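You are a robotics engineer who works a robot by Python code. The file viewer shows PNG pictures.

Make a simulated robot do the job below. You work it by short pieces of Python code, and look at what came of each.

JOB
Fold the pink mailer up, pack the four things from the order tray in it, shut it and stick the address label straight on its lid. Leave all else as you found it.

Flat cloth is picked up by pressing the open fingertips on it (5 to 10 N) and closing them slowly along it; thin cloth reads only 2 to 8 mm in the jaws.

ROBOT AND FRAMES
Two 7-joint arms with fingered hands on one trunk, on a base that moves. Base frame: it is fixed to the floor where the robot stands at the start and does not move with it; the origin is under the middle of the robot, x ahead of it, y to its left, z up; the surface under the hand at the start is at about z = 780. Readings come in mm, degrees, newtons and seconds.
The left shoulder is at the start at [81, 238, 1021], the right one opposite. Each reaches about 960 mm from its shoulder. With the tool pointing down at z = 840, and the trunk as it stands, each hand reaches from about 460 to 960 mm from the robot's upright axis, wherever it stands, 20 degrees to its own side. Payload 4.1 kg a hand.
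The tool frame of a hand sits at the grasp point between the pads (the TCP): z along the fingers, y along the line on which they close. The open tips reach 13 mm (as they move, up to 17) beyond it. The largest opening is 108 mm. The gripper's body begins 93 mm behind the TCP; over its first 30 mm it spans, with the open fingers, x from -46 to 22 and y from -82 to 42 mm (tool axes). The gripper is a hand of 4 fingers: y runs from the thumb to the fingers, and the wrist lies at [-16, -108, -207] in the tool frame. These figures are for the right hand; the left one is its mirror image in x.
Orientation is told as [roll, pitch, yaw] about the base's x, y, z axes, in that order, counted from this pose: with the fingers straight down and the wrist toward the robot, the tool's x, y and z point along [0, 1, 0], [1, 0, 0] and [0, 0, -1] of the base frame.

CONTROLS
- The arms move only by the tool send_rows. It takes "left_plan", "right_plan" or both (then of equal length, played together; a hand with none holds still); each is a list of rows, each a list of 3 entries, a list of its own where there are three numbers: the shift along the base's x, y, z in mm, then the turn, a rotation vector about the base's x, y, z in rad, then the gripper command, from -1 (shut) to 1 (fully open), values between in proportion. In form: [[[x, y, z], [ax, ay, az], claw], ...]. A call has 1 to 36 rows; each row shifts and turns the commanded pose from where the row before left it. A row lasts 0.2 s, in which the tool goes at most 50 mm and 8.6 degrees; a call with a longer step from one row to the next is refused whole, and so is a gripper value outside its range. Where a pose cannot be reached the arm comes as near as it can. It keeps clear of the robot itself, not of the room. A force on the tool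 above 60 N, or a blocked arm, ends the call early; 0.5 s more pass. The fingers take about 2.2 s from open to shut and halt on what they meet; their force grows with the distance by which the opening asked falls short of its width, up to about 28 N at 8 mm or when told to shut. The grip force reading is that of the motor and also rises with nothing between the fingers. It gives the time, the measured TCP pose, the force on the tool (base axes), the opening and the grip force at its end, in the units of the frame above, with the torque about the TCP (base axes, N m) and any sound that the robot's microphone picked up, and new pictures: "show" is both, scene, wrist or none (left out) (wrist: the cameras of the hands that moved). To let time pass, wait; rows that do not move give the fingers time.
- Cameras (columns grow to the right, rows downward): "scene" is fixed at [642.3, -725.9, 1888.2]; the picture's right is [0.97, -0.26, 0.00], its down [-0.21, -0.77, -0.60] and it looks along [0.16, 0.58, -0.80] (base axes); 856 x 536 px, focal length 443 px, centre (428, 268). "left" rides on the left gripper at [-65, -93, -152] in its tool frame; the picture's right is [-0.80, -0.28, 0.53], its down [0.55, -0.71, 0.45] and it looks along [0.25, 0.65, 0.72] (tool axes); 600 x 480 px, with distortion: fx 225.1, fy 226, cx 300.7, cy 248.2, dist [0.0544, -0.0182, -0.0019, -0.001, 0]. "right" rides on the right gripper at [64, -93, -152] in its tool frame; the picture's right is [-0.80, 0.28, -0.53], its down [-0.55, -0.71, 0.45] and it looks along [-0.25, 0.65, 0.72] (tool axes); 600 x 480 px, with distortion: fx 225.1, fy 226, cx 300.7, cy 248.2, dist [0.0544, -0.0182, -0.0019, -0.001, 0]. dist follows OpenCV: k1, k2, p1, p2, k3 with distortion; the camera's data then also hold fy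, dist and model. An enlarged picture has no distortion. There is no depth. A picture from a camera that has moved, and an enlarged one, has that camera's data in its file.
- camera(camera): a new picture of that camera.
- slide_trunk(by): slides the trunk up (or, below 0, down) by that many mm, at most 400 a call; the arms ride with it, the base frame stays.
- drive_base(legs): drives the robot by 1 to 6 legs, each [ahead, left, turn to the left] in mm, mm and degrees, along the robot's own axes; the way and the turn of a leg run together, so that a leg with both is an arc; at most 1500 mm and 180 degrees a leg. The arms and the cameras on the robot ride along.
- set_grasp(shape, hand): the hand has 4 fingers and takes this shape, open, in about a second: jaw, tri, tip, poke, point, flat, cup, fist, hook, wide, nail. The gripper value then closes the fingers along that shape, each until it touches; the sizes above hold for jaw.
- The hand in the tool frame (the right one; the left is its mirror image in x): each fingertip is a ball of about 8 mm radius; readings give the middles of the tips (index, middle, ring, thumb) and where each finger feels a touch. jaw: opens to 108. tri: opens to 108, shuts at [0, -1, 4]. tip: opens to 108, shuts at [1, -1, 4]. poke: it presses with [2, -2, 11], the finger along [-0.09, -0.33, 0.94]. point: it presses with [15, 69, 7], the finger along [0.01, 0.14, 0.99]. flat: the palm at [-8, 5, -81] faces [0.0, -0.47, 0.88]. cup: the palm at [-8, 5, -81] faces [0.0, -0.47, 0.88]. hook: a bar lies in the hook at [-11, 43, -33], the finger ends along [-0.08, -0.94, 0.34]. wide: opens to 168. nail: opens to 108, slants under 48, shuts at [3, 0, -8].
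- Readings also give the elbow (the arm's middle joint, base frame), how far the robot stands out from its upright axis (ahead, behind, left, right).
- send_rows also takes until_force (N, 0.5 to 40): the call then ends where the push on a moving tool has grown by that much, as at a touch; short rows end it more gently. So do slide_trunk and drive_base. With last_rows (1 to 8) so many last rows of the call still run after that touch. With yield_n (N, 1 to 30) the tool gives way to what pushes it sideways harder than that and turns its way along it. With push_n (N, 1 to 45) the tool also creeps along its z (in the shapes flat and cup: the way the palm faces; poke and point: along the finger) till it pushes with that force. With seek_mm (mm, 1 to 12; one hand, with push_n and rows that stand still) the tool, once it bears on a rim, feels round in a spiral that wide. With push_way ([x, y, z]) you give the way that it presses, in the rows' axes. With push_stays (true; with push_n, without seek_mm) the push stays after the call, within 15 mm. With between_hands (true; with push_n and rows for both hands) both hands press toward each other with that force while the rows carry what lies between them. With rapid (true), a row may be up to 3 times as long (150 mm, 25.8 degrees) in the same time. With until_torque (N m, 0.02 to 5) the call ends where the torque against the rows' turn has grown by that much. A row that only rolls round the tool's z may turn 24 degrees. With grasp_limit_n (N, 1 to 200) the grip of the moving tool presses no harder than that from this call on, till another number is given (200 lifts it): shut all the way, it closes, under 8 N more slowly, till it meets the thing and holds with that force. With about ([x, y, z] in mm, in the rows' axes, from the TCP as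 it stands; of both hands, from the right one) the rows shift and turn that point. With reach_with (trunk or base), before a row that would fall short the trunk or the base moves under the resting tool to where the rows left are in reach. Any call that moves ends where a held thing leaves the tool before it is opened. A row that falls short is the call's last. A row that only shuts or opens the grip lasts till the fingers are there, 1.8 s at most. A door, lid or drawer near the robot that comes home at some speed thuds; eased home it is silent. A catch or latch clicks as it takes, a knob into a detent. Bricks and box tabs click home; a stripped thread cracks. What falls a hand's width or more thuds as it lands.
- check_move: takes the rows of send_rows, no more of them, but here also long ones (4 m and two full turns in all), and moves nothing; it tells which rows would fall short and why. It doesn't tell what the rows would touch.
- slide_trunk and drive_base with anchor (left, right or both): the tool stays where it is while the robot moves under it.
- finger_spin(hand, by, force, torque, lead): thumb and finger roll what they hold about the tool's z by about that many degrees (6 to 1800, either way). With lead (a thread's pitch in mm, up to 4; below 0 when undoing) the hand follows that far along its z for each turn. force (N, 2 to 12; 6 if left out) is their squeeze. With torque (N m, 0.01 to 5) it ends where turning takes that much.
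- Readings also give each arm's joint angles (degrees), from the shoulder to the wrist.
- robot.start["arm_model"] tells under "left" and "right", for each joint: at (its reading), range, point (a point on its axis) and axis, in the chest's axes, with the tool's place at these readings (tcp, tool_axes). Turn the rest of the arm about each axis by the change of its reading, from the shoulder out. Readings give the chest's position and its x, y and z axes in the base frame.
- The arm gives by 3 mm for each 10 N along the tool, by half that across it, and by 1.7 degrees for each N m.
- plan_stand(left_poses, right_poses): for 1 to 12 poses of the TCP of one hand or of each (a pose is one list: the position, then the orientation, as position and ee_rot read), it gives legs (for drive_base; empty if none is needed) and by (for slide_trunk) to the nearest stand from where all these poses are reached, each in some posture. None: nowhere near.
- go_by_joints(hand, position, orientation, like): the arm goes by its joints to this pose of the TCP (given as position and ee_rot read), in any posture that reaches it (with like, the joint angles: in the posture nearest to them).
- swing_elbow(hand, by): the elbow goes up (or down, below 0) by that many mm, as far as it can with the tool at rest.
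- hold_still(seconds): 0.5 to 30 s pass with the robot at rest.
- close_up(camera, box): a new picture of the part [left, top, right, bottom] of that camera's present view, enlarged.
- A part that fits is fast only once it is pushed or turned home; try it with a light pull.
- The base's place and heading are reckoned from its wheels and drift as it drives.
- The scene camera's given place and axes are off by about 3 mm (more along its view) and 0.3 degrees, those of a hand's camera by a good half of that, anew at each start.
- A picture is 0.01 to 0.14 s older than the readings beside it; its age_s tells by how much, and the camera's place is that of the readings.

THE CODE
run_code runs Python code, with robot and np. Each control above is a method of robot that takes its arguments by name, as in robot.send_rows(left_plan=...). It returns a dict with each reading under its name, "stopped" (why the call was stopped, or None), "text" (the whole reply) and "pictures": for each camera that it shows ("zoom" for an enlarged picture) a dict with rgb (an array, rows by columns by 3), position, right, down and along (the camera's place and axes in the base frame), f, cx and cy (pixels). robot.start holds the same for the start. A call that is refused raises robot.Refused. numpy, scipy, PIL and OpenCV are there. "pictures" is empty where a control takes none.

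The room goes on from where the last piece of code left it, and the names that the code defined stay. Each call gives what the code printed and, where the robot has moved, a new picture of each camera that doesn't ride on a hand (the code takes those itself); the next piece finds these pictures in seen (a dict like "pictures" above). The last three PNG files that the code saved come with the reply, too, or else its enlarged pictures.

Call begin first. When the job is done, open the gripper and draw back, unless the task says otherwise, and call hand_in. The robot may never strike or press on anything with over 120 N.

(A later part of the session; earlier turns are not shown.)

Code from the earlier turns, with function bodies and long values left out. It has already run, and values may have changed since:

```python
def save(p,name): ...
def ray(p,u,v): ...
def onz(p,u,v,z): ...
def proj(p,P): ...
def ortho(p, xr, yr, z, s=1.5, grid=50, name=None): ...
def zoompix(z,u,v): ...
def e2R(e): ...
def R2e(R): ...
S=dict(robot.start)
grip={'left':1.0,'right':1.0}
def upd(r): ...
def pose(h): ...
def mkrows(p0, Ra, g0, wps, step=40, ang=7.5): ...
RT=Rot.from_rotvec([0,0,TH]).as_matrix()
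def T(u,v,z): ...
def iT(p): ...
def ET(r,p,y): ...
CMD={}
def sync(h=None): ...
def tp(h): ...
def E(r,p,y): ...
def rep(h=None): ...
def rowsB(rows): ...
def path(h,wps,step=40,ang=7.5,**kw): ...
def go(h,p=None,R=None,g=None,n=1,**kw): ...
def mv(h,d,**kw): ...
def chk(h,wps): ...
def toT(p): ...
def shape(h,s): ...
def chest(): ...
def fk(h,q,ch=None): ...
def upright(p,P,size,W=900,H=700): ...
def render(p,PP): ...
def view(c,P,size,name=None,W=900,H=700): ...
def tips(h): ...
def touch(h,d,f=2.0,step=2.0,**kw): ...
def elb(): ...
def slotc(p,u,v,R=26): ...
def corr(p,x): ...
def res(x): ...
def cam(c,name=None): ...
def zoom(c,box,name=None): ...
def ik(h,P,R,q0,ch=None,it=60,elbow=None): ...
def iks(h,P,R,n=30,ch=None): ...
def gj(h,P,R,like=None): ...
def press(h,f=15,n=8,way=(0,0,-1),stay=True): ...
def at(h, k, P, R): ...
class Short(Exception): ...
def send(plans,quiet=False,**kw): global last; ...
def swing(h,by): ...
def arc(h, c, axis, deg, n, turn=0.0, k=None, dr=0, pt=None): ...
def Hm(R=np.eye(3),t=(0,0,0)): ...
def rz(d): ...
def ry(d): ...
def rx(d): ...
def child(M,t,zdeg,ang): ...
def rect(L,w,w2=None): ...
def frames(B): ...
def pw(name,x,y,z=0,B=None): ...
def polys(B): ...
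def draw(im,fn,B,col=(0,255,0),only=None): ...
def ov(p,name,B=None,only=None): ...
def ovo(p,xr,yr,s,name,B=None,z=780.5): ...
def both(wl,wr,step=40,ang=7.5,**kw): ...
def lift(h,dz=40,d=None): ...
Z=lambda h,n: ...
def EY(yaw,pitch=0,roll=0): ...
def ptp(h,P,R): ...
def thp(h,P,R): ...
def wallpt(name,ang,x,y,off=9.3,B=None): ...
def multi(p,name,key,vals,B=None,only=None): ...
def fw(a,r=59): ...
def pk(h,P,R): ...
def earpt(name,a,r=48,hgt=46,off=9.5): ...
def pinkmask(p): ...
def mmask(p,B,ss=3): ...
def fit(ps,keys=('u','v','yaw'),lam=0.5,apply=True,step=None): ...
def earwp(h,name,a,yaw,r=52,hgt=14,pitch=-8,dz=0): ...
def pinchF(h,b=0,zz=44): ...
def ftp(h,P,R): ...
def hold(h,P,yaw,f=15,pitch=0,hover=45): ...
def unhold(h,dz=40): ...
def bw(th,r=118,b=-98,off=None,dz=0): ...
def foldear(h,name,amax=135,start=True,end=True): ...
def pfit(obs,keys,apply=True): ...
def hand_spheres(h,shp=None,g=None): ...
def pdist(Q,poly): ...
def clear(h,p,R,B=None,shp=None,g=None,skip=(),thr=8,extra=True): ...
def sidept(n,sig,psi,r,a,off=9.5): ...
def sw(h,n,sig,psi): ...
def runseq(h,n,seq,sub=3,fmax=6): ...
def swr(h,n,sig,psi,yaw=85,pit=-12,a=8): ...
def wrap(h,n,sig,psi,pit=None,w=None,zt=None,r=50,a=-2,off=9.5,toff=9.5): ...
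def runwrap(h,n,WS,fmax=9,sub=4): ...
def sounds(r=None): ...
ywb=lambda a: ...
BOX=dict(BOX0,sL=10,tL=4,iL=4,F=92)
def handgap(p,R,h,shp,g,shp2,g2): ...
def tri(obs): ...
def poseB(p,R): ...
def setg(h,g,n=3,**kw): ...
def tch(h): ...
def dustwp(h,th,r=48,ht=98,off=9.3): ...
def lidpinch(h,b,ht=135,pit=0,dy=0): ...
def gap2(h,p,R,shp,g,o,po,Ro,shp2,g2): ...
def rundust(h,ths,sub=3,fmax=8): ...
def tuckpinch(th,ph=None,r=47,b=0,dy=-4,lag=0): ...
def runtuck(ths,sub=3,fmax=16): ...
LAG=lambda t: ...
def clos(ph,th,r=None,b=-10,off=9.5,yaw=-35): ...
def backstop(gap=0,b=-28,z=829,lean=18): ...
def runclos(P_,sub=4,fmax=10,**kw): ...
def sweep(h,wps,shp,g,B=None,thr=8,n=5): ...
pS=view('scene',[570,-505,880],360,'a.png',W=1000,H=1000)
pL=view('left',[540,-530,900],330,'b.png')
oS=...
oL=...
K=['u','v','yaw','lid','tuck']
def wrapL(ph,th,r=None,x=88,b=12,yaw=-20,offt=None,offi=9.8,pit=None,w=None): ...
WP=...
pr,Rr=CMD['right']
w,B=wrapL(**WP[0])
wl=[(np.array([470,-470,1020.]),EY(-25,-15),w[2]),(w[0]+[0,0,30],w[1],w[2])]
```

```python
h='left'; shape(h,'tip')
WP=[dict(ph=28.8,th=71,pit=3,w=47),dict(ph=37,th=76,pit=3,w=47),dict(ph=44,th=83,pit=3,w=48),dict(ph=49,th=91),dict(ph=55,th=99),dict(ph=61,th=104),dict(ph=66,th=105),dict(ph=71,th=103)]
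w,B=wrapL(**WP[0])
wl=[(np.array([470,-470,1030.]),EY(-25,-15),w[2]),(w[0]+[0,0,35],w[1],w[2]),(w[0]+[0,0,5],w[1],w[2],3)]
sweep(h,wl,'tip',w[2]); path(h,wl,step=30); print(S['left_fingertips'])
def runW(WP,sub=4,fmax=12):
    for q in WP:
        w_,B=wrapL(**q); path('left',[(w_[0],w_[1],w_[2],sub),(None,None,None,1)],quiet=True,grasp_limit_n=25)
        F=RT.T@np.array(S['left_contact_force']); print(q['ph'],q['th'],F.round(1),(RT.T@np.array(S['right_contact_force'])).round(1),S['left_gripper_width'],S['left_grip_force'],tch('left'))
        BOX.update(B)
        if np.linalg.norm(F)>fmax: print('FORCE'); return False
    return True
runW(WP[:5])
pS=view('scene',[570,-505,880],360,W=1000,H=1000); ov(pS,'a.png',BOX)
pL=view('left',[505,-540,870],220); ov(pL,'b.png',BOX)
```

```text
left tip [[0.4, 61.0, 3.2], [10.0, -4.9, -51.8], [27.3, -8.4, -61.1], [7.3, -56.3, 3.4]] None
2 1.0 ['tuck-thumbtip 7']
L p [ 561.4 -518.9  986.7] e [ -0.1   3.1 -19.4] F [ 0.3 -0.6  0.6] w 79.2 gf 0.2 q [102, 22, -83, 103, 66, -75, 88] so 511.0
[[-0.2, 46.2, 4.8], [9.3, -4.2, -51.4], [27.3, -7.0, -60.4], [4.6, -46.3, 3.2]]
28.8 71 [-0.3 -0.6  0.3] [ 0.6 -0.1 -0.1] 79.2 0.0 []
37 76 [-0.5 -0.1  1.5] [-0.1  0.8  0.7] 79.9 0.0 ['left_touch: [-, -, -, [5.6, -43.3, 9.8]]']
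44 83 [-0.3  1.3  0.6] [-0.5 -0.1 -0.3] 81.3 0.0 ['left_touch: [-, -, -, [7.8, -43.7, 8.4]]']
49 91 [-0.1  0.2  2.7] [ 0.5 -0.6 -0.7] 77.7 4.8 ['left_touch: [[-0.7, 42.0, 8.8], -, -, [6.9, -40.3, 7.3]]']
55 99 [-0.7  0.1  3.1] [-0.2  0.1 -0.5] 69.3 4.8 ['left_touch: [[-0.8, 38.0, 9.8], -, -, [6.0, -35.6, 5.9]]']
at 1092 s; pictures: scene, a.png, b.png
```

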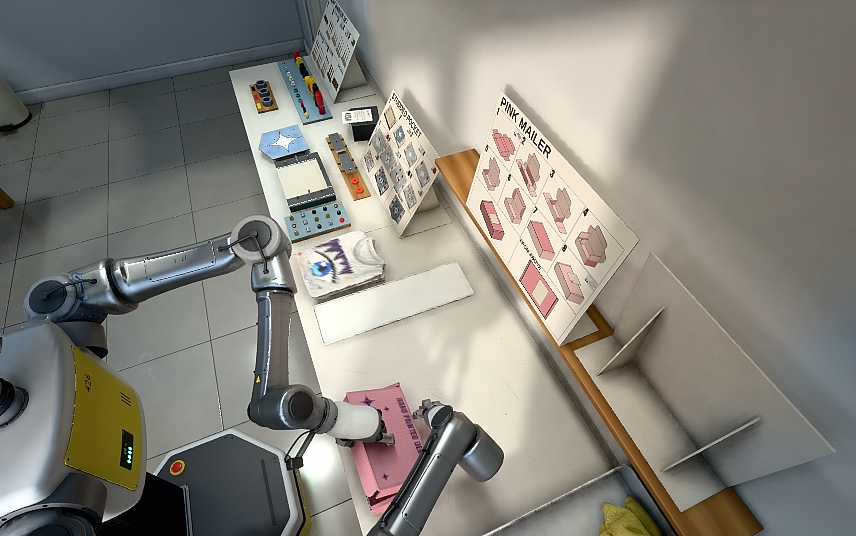

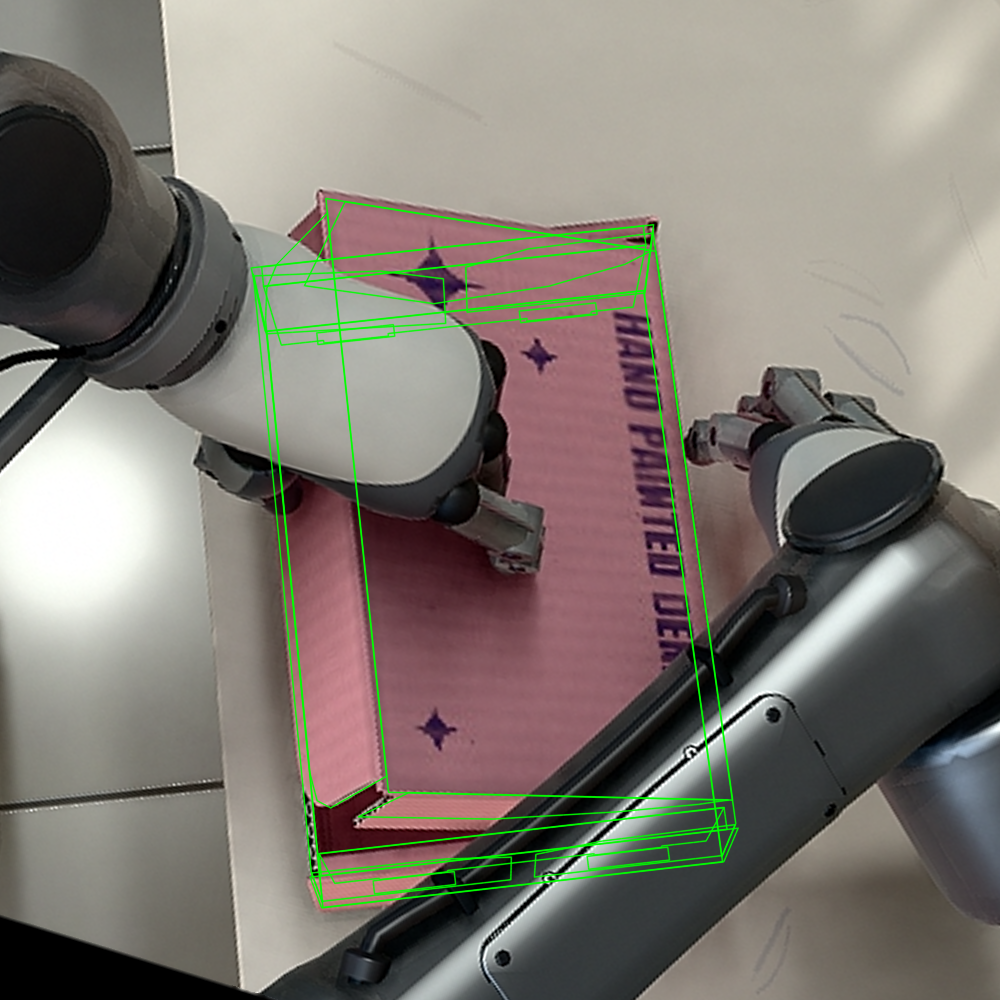

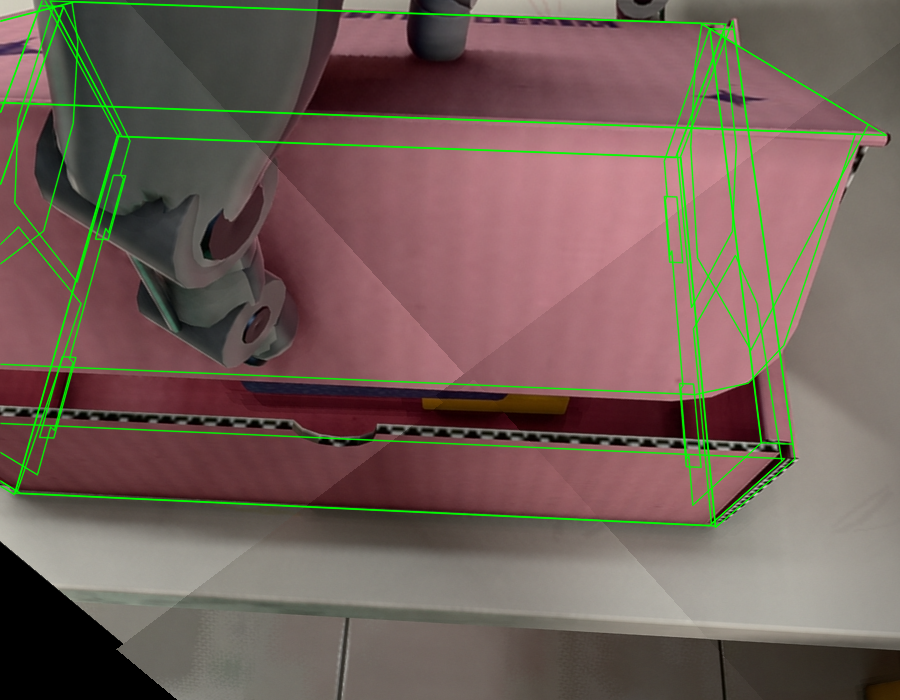

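```python
BOX['F']=92
runW([dict(ph=59,th=104.5),dict(ph=62.5,th=107.5)])
pS=view('scene',[510,-560,860],200,'a.png',W=1000,H=1000)
pL=view('left',[500,-560,855],160,'b.png'); ov(pL,'c.png',BOX)
```

```text
59 104.5 [-1.6 -0.9  3.1] [ 0.1 -0.2  0.4] 67.7 5.5 ['left_touch: [[-2.1, 35.4, 9.3], -, -, [5.5, -34.6, 6.5]]']
62.5 107.5 [-1.3  0.3  3.3] [ 0.4 -0.4  0.6] 65.7 4.7 ['left_touch: [[-2.5, 36.2, 9.0], -, -, [6.1, -34.3, 4.8]]']
at 1095 s; pictures: scene, a.png, b.png, c.png
```

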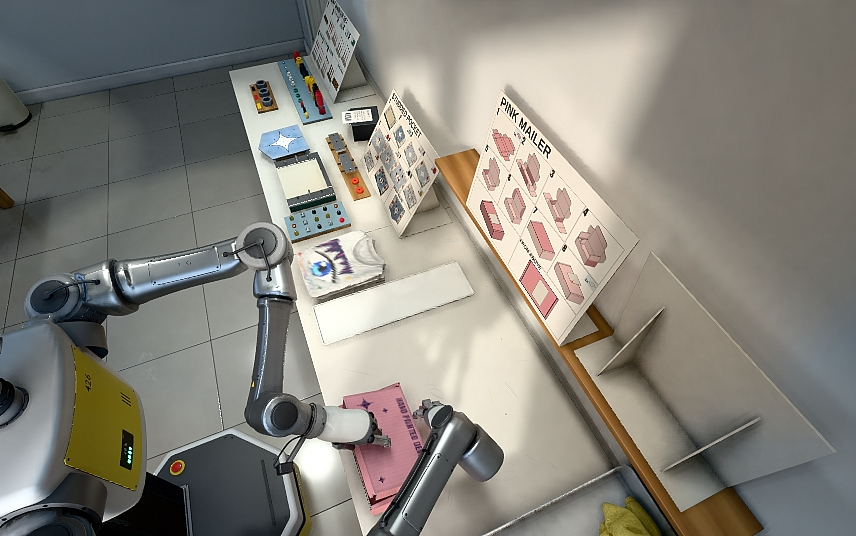

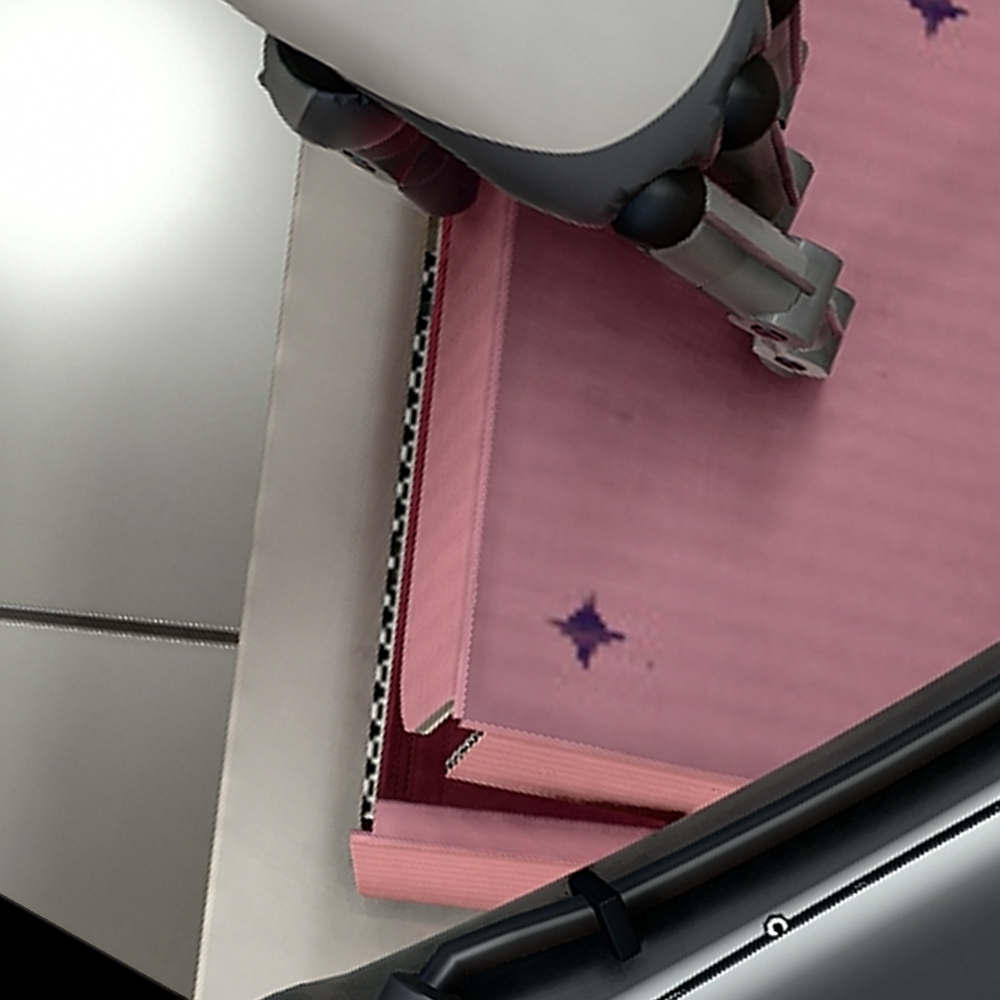

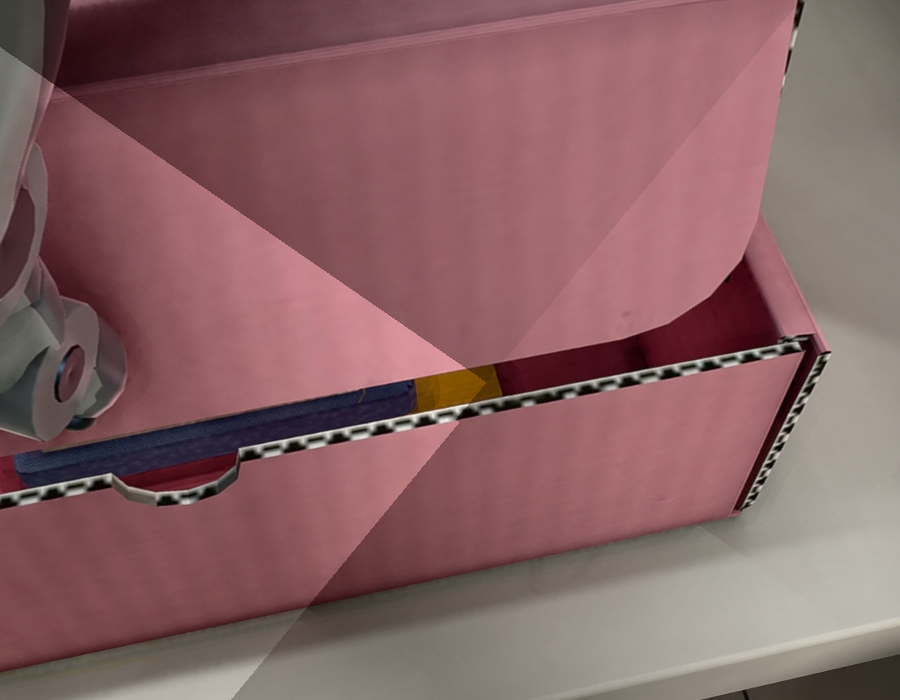

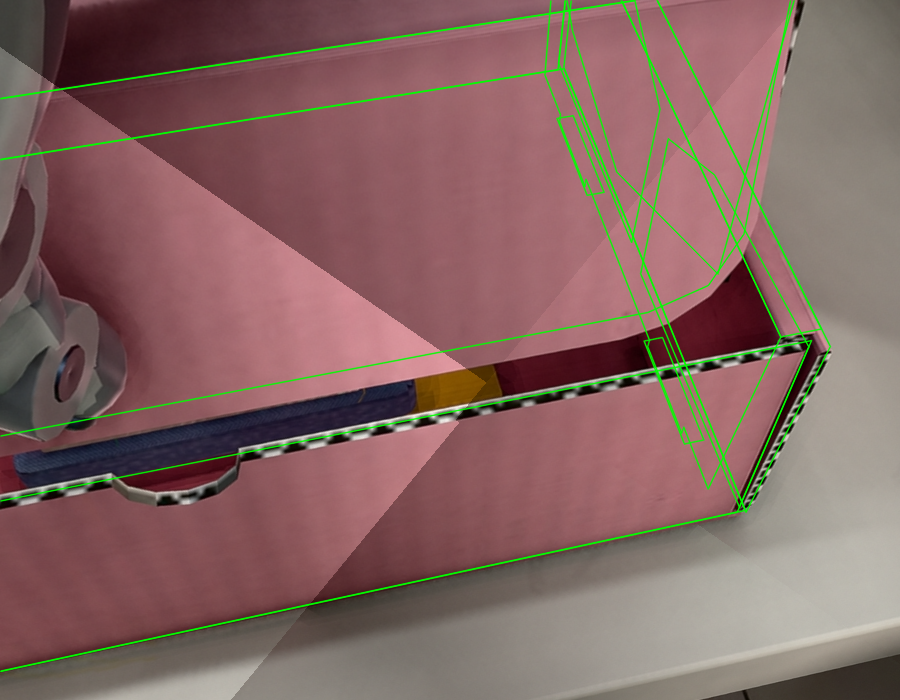

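```python
runW([dict(ph=65.5,th=107.8),dict(ph=68.5,th=106.5),dict(ph=71.5,th=103.5)],fmax=8)
pS=view('scene',[510,-560,860],200,'a.png',W=1000,H=1000)
pL=view('left',[500,-560,855],160,'b.png')
```

```text
65.5 107.8 [-0.7 -1.1  2.9] [ 0.6 -0.1  0.1] 64.9 4.5 ['left_touch: [[-1.4, 36.1, 9.3], -, -, [5.6, -33.2, 5.1]]']
68.5 106.5 [-1.1  0.2  1.1] [ 1.3 -0.1  0.7] 63.2 3.9 ['left_touch: [[-0.7, 35.5, 9.1], -, -, [5.6, -32.3, 4.4]]']
71.5 103.5 [-1.5 -0.1  3. ] [ 0.6  0.3 -0.4] 64.3 0.1 ['left_touch: [[-1.2, 35.7, 7.9], -, -, [6.5, -32.7, 5.8]]']
at 1100 s; pictures: scene, a.png, b.png
```

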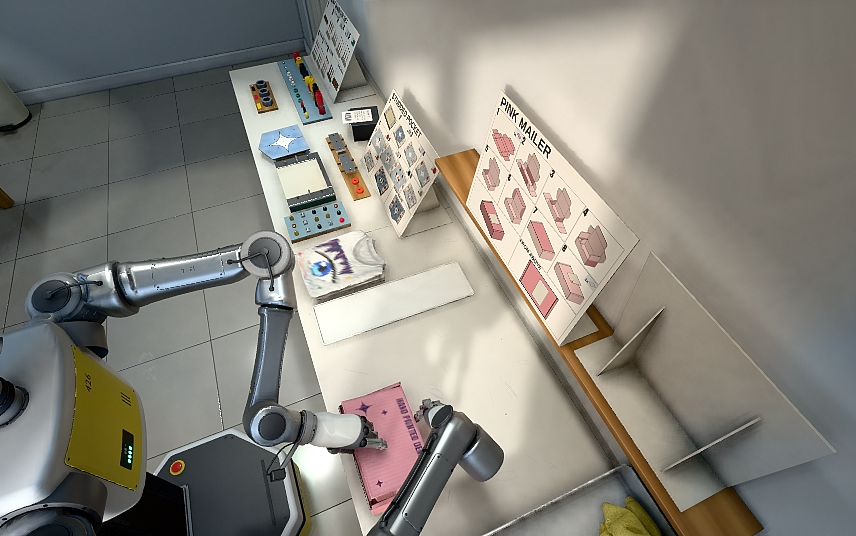

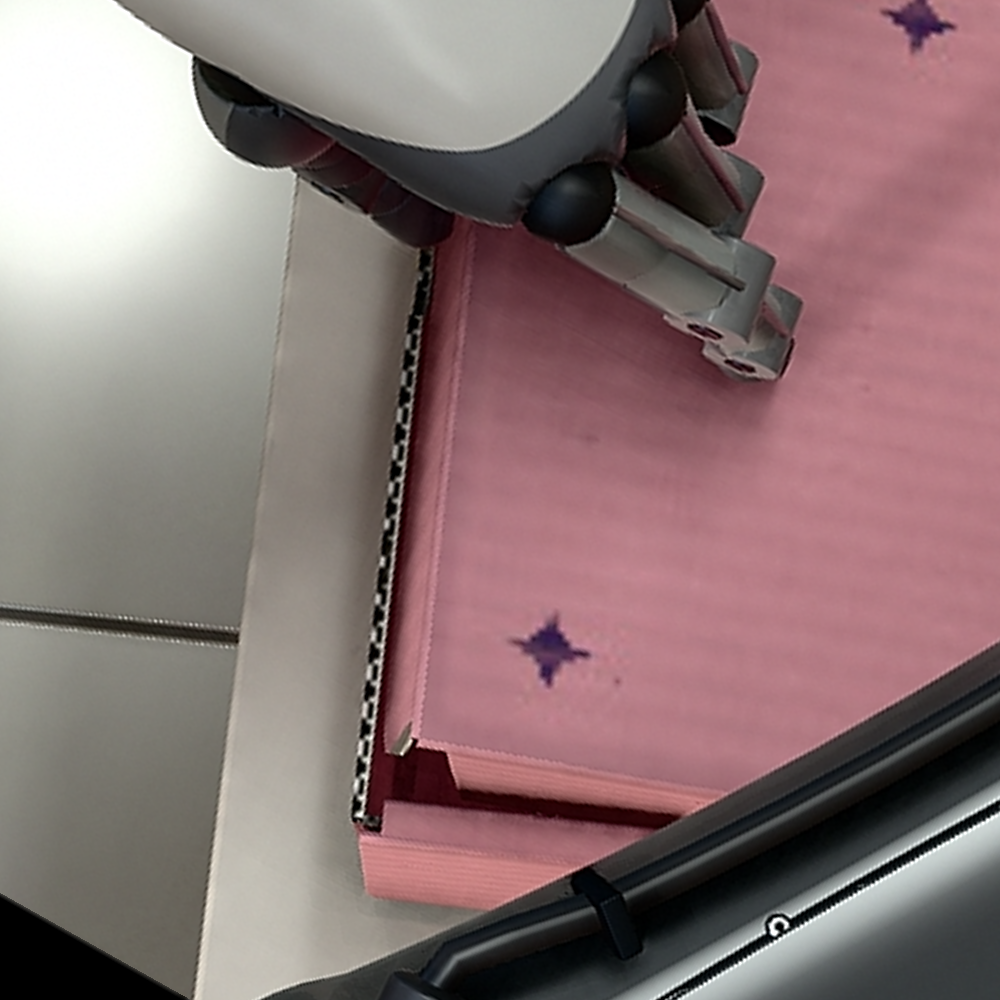

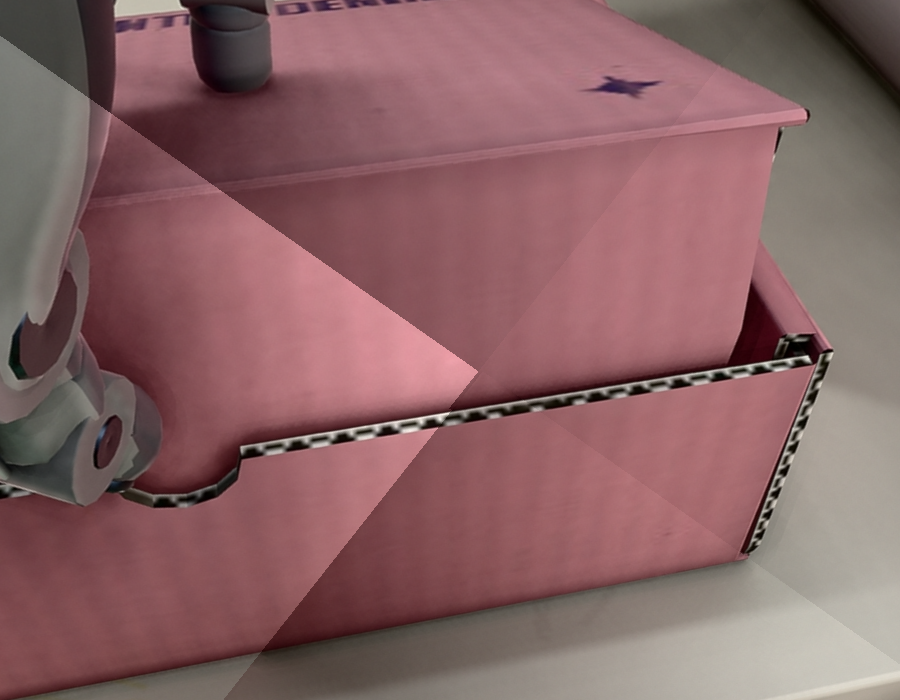

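```python
def idxpose(ph,x=92,w=58,pit=-12,yaw=-20,b=-17,off=9.5):
    B=dict(BOX,lid=ph,tuck=180-ph); R=EY(yaw+BOX['yaw'],pit)
    return (pw('lid',x,b,-off,B)-R@np.array([0,w,4.]),R,(w-8)/54*2-1),B
print(tips(h)[0].round(1), pw('lid',88,-17,-9.5).round(1))
for ph in (72,80,90): 
    w,B=idxpose(ph); print(ph,w[0].round(),clear(h,w[0],w[1],B,'tip',w[2]))
w,B=idxpose(72.5,x=88,w=50,pit=-18); path(h,[(w[0],w[1],w[2],4)])
for ph in (77,82,86):
    w,B=idxpose(ph,x=90); path(h,[(w[0],w[1],w[2],3)]); sounds()
BOX.update(lid=86,tuck=94)
pL=view('left',[520,-540,850],260,'b.png')
```

```text
[ 557.7 -530.6  887.2] [ 560.8 -527.9  886.9]
72 [ 502. -509.  879.] ['lid-idxtip -0']
80 [ 498. -509.  867.] ['lid-idxtip -0']
90 [ 495. -509.  851.] ['lid-idxtip -0']
L p [ 513.1 -512.7  875.1] e [  0.  -18.1 -19.2] F [-0.3 -0.7  0.2] w 88.9 gf 0.0 q [91, 18, -100, 117, 23, -84, 115] so 510.0
L p [ 499.8 -508.   872.8] e [ -0.  -12.4 -19.2] F [ 1.3 -0.4  3.4] w 104.4 gf 0.0 q [91, 19, -97, 118, 30, -83, 113] so 510.0
    left_touch: [[-1.0, 58.1, 8.3], -, -, -]
  keys+ [] []
L p [ 499.3 -509.6  866. ] e [ -0.  -12.4 -19.2] F [2.1 0.4 2. ] w 101.9 gf 0.1 q [90, 18, -98, 118, 29, -83, 113] so 510.0
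    left_touch: [[-0.3, 54.3, 10.1], -, -, -]
  keys+ [] []
L p [ 497.  -509.4  858.7] e [  0.  -12.3 -19.2] F [ 1.5 -0.8  2.4] w 101.0 gf 0.0 q [90, 18, -98, 118, 28, -83, 114] so 510.0
    left_touch: [[-0.1, 56.1, 10.0], -, -, -]
  keys+ [] []
at 1104 s; pictures: scene, b.png
```

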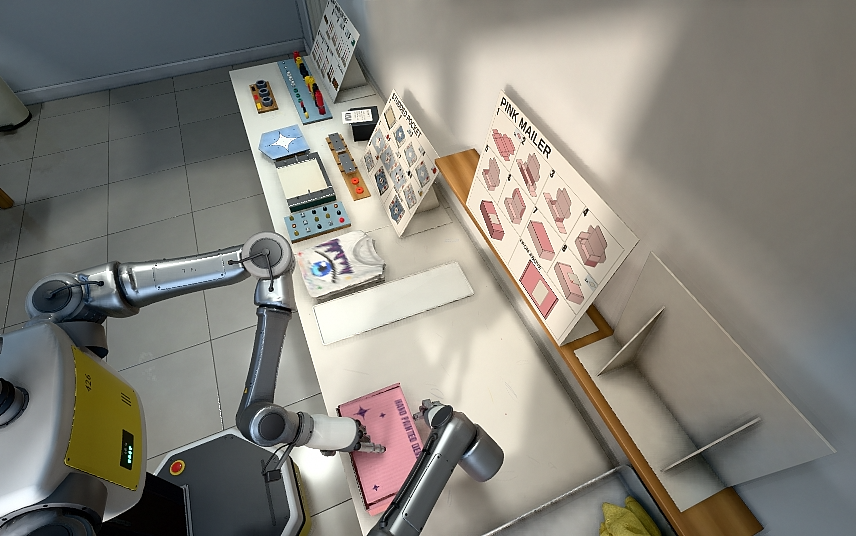

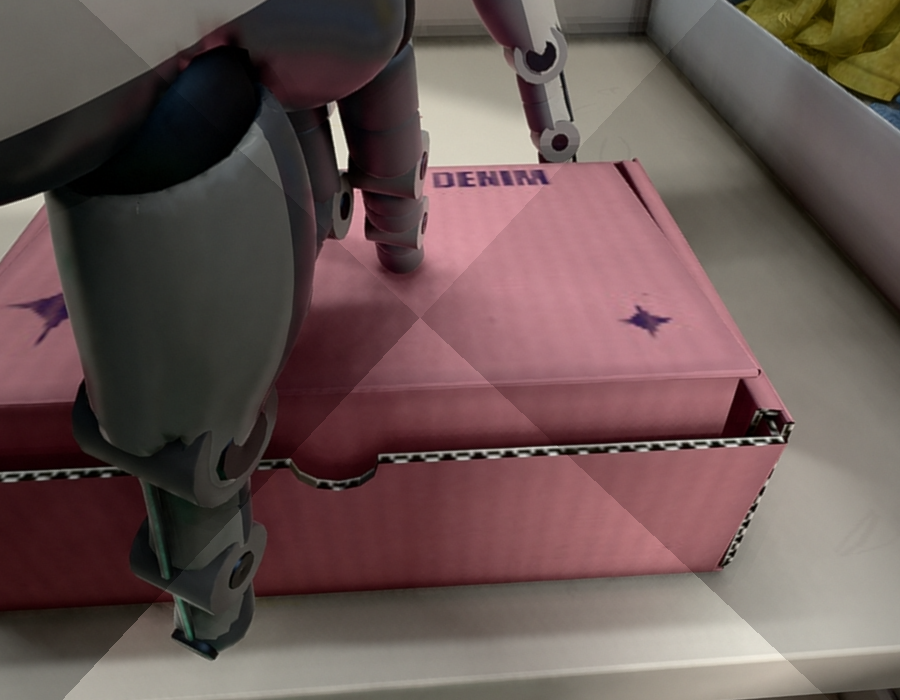

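```python
r=touch(h,[0,0,-14],5,step=1.5); sounds(); print(tips(h)[0].round(1))
pL=view('left',[520,-540,850],260,'b.png')
pS=view('scene',[560,-510,850],320,'a.png',W=1000,H=1000)
```

```text
>> ["stopped in row 10 (left hand): the force on the tool changed by as much as was asked; the commanded pose now lies on the row's line, as far along as t"]
L p [ 495.4 -507.7  846.2] e [  0.1 -12.6 -19.3] F [-0.6 -0.   2.3] w 100.7 gf 0.0 q [89, 17, -100, 117, 26, -83, 114] so 510.0
    left_touch: [[0.1, 56.6, 9.4], -, -, -]
  keys+ [] []
[ 550.3 -526.8  854.9]
at 1107 s; pictures: scene, b.png, a.png
```

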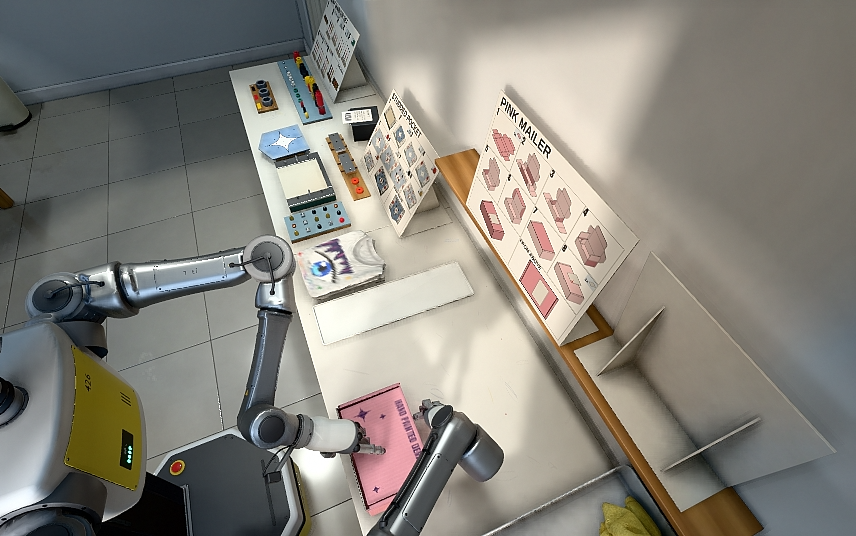

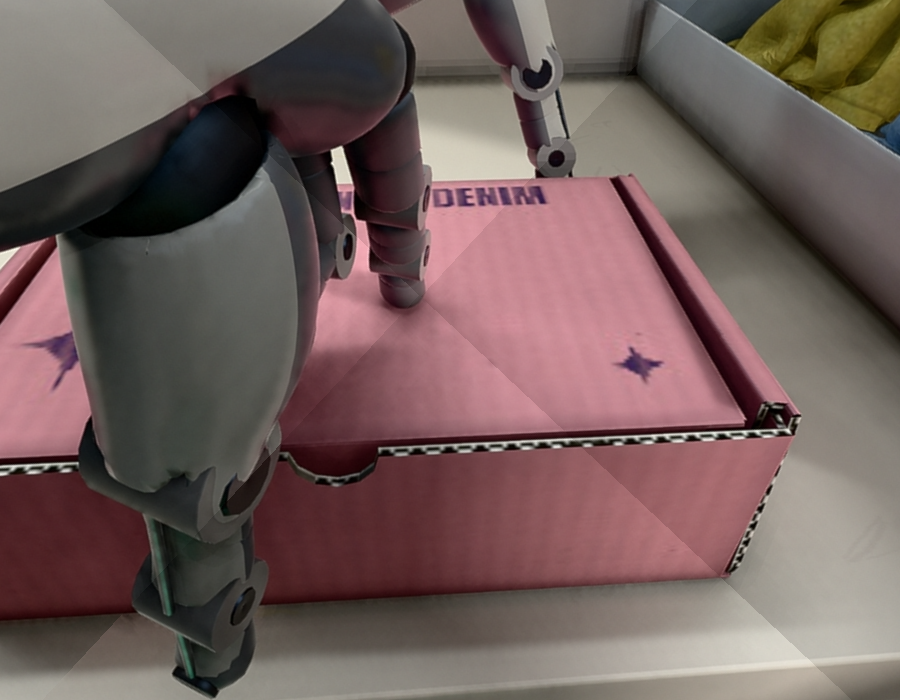

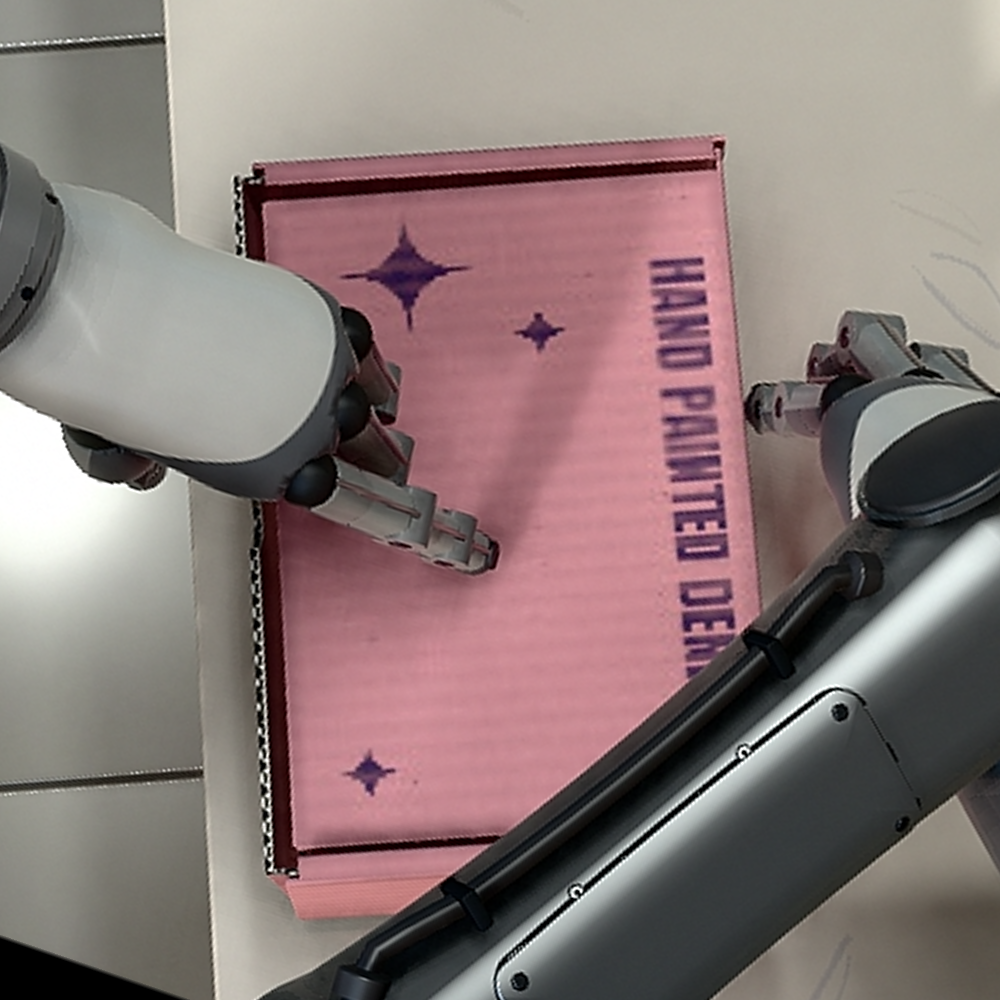

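```python
Pi=tips(h)[0].copy(); Pi[2]-=1.0
def twop(ut,zt,yaw=-26):
    dx=(Pi[0]-ut)/np.cos(np.radians(yaw)); dz=Pi[2]-zt; w=np.hypot(dx,dz)/2; R=EY(yaw,-np.degrees(np.arctan2(dz,dx)))
    return (Pi-R@np.array([0,w,4.]),R,(w-8)/54*2-1)
for ut in (460,472,478,482,485):
    w=twop(ut,836); path(h,[(w[0],w[1],w[2],3),(None,None,None,1)],quiet=True,grasp_limit_n=25)
    print(ut,tips(h)[[0,3]].round(1).tolist(),(RT.T@np.array(S['left_contact_force'])).round(1),(RT.T@np.array(S['right_contact_force'])).round(1),S['left_grip_force'],tch(h),tch('right')); sounds()
pL=view('left',[520,-540,850],260,'b.png')
pS=view('scene',[560,-510,850],320,'a.png',W=1000,H=1000)
```

```text
!! off by left [-0.1 -2.9  5.9]
460 [[537.1, -523.1, 855.3], [479.0, -491.7, 845.8]] [-0.5  0.7  9.2] [0.2 0.2 0.1] 0.0 ['left_touch: [[-2.9, 40.2, 14.0], -, -, [5.9, -25.5, 5.4]]'] []
  keys+ [] []
>> ['heard: click, click']
472 [[551.7, -528.5, 856.5], [473.8, -484.6, 840.7]] [-1.9  0.7  6. ] [ 0.1 -0.6  0.7] 0.1 ['left_touch: [[-2.6, 48.5, 12.1], -, -, -]'] ['right_touch: [[14.7, 58.5, 6.4], -, -, -]']
  keys+ [('heard', 'click, click')] ['heard: click, click']
>> ['heard: click, click']
!! off by left [-1.5 -1.6  6.9]
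478 [[533.2, -522.7, 857.8], [482.8, -492.2, 845.6]] [-7.3  2.3 13. ] [2.3 0.2 0.1] 2.8 ['left_touch: [[-4.0, 25.5, 12.2], -, -, [5.5, -29.4, 5.0]]'] ['right_touch: [[13.4, 61.1, 5.5], -, -, -]']
  keys+ [('heard', 'click, click')] ['heard: click, click']
482 [[555.4, -531.0, 857.2], [483.3, -490.8, 839.2]] [-1.7  0.1  3.5] [ 3.6  1.6 -0.3] 22.6 ['left_touch: [[-2.3, 50.4, 12.5], -, -, [7.8, -33.2, 4.6]]'] ['right_touch: [[14.1, 57.2, 4.9], -, -, -]']
  keys+ [] []
485 [[556.6, -531.3, 855.2], [481.9, -490.0, 837.6]] [-3.4  0.3  2.8] [5.7 1.3 1.7] 14.9 ['left_touch: [[-3.0, 51.4, 12.0], -, -, [7.0, -35.6, 3.8]]'] ['right_touch: [[15.3, 52.3, 7.5], -, -, -]']
  keys+ [] []
at 1114 s; pictures: scene, b.png, a.png
```

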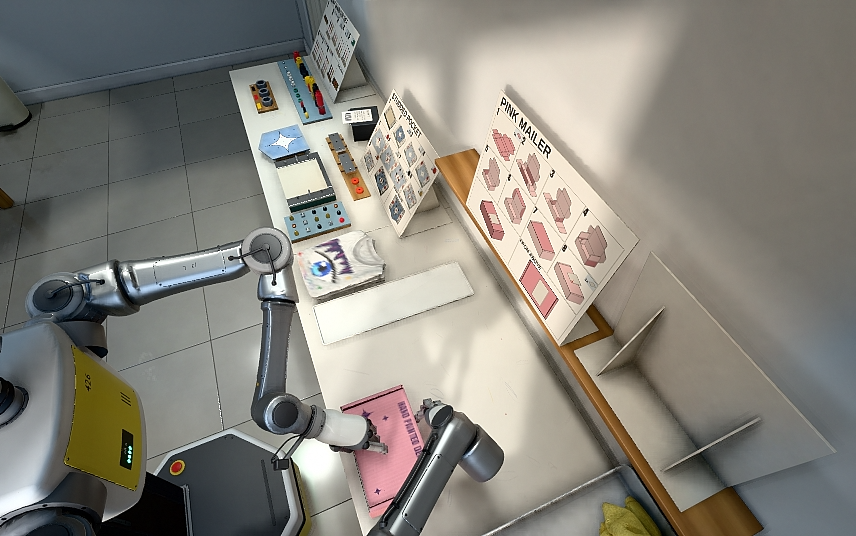

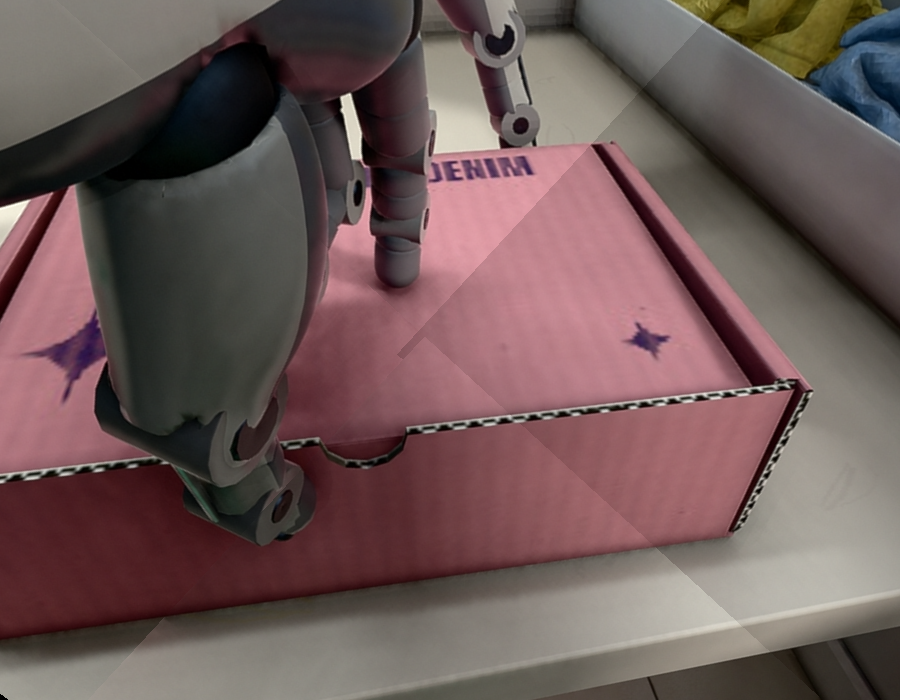

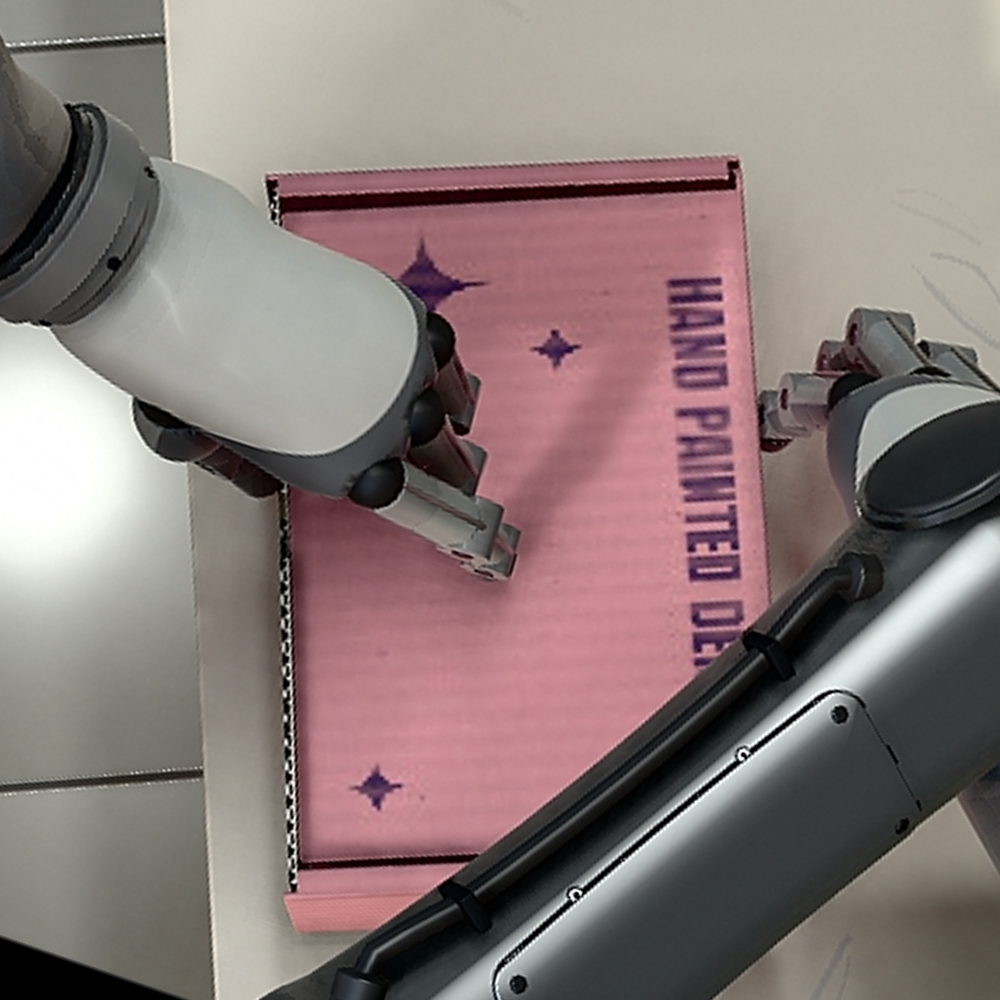

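```python
sync(h); p,R=CMD[h]; g0=grip[h]
path(h,[(p+R@np.array([0,-8,0.])+[0,0,1],R,min(1,g0+0.32),4)]); sounds()
mv(h,[0,0,12],step=3); sounds(); mv(h,[-20,10,50],step=15); sounds()
mv('right',[15,0,0],step=5); sounds(); mv('right',[10,-40,80],step=20)
r=upd(robot.hold_still(seconds=3)); last=r; sounds()
pL=view('left',[540,-540,840],330,'b.png')
pS=view('scene',[570,-515,850],320,'a.png',W=1000,H=1000)
```

```text
L p [ 511.1 -508.4  848.4] e [ -0.4 -13.1 -25.8] F [-0.1  0.6  1.2] w 84.4 gf 0.0 q [88, 20, -100, 116, 23, -74, 109] so 510.0
  keys+ [] []
L p [ 509.5 -508.1  860.8] e [ -0.4 -13.1 -25.8] F [-0.7  0.4  0. ] w 77.7 gf 0.0 q [89, 21, -99, 117, 24, -75, 108] so 509.0
  keys+ [] []
L p [ 488.8 -497.4  908.9] e [ -0.4 -13.1 -25.8] F [ 0.2 -0.1  0.9] w 77.7 gf 0.1 q [93, 24, -96, 124, 30, -79, 109] so 510.0
  keys+ [] []
R p [ 668.8 -538.5  832.7] e [14.1  1.4 84.1] F [ 0.3 -0.6 -0.1] w 102.1 gf 0.1 q [75, 48, -73, 67, 126, -72, -54] so 492.0
  keys+ [] []
R p [ 677.9 -578.3  914.1] e [14.   1.4 84. ] F [-0.3 -0.1 -1.4] w 102.1 gf 0.1 q [81, 52, -71, 64, 129, -81, -54] so 502.0
  keys+ [] []
at 1124 s; pictures: scene, b.png, a.png
```

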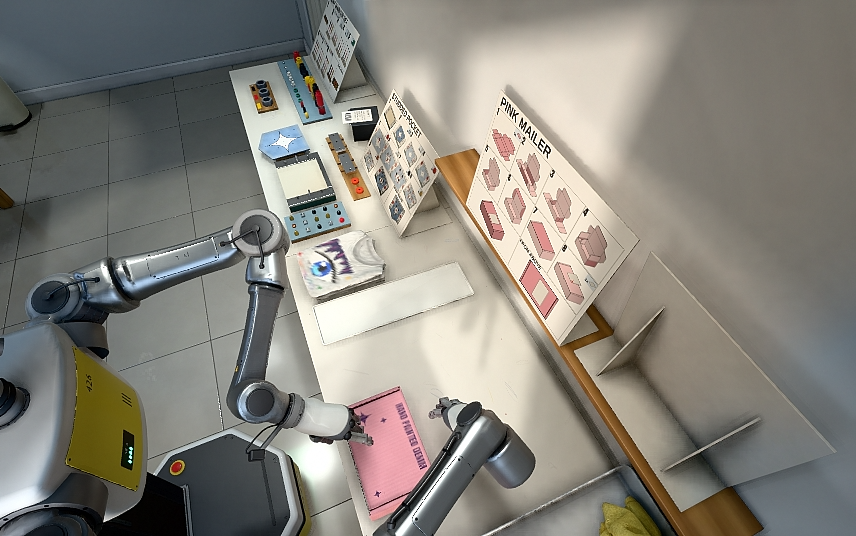

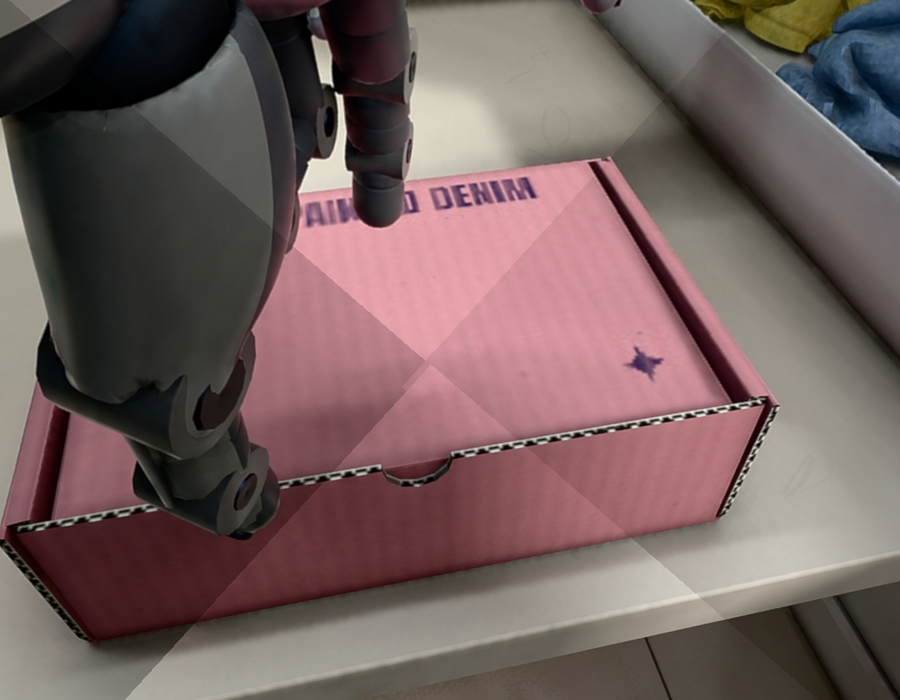

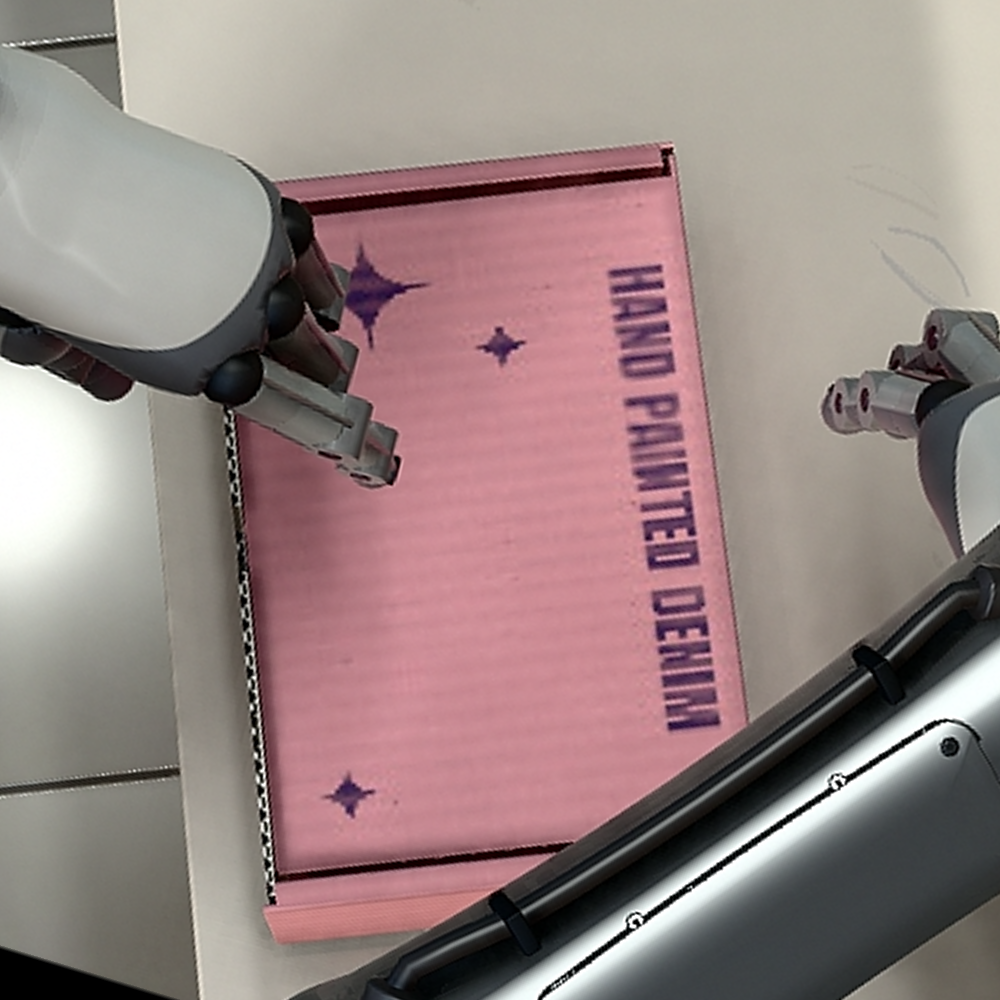

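```python
wr=[(np.array([640,-680,1000.]),EY(60,-15),None),(np.array([540,-720,1010.]),EY(30,-15),None),(np.array([470,-700,990.]),EY(20,-8),None)]
chk('right',wr); path('right',wr); elb()
path('left',[(np.array([470,-330,960.]),EY(-20,-8),None)]); shape('left','point')
pS=view('scene',[570,-515,850],320,'a.png',W=1000,H=1000)
pR=view('right',[560,-530,830],330,'b.png'); pL=view('left',[560,-500,830],330,'c.png')
```

```text
every row is in reach
right 
R p [ 469.7 -699.8  992.3] e [-0.2 -8.5 20.2] F [-0.5 -0.8 -0.2] w 102.1 gf 0.0 q [65, 114, -74, 144, 60, -32, 50] so 684.0
elbows [ 449.  -96. 1164.] [  57. -935. 1261.] [574.0, 289.0, 321.0, 684.0]
L p [ 471.8 -330.2  959.3] e [  0.   -8.2 -20. ] F [-0.7  0.2  0.6] w 77.7 gf 0.1 q [113, 49, -115, 144, 33, -64, 121] so 683.0
left point [[-14.4, 70.7, -1.4], [10.6, -8.2, -54.5], [27.4, -12.0, -62.8], [-10.9, 36.2, -28.9]] None
at 1130 s; pictures: scene, a.png, b.png, c.png
```

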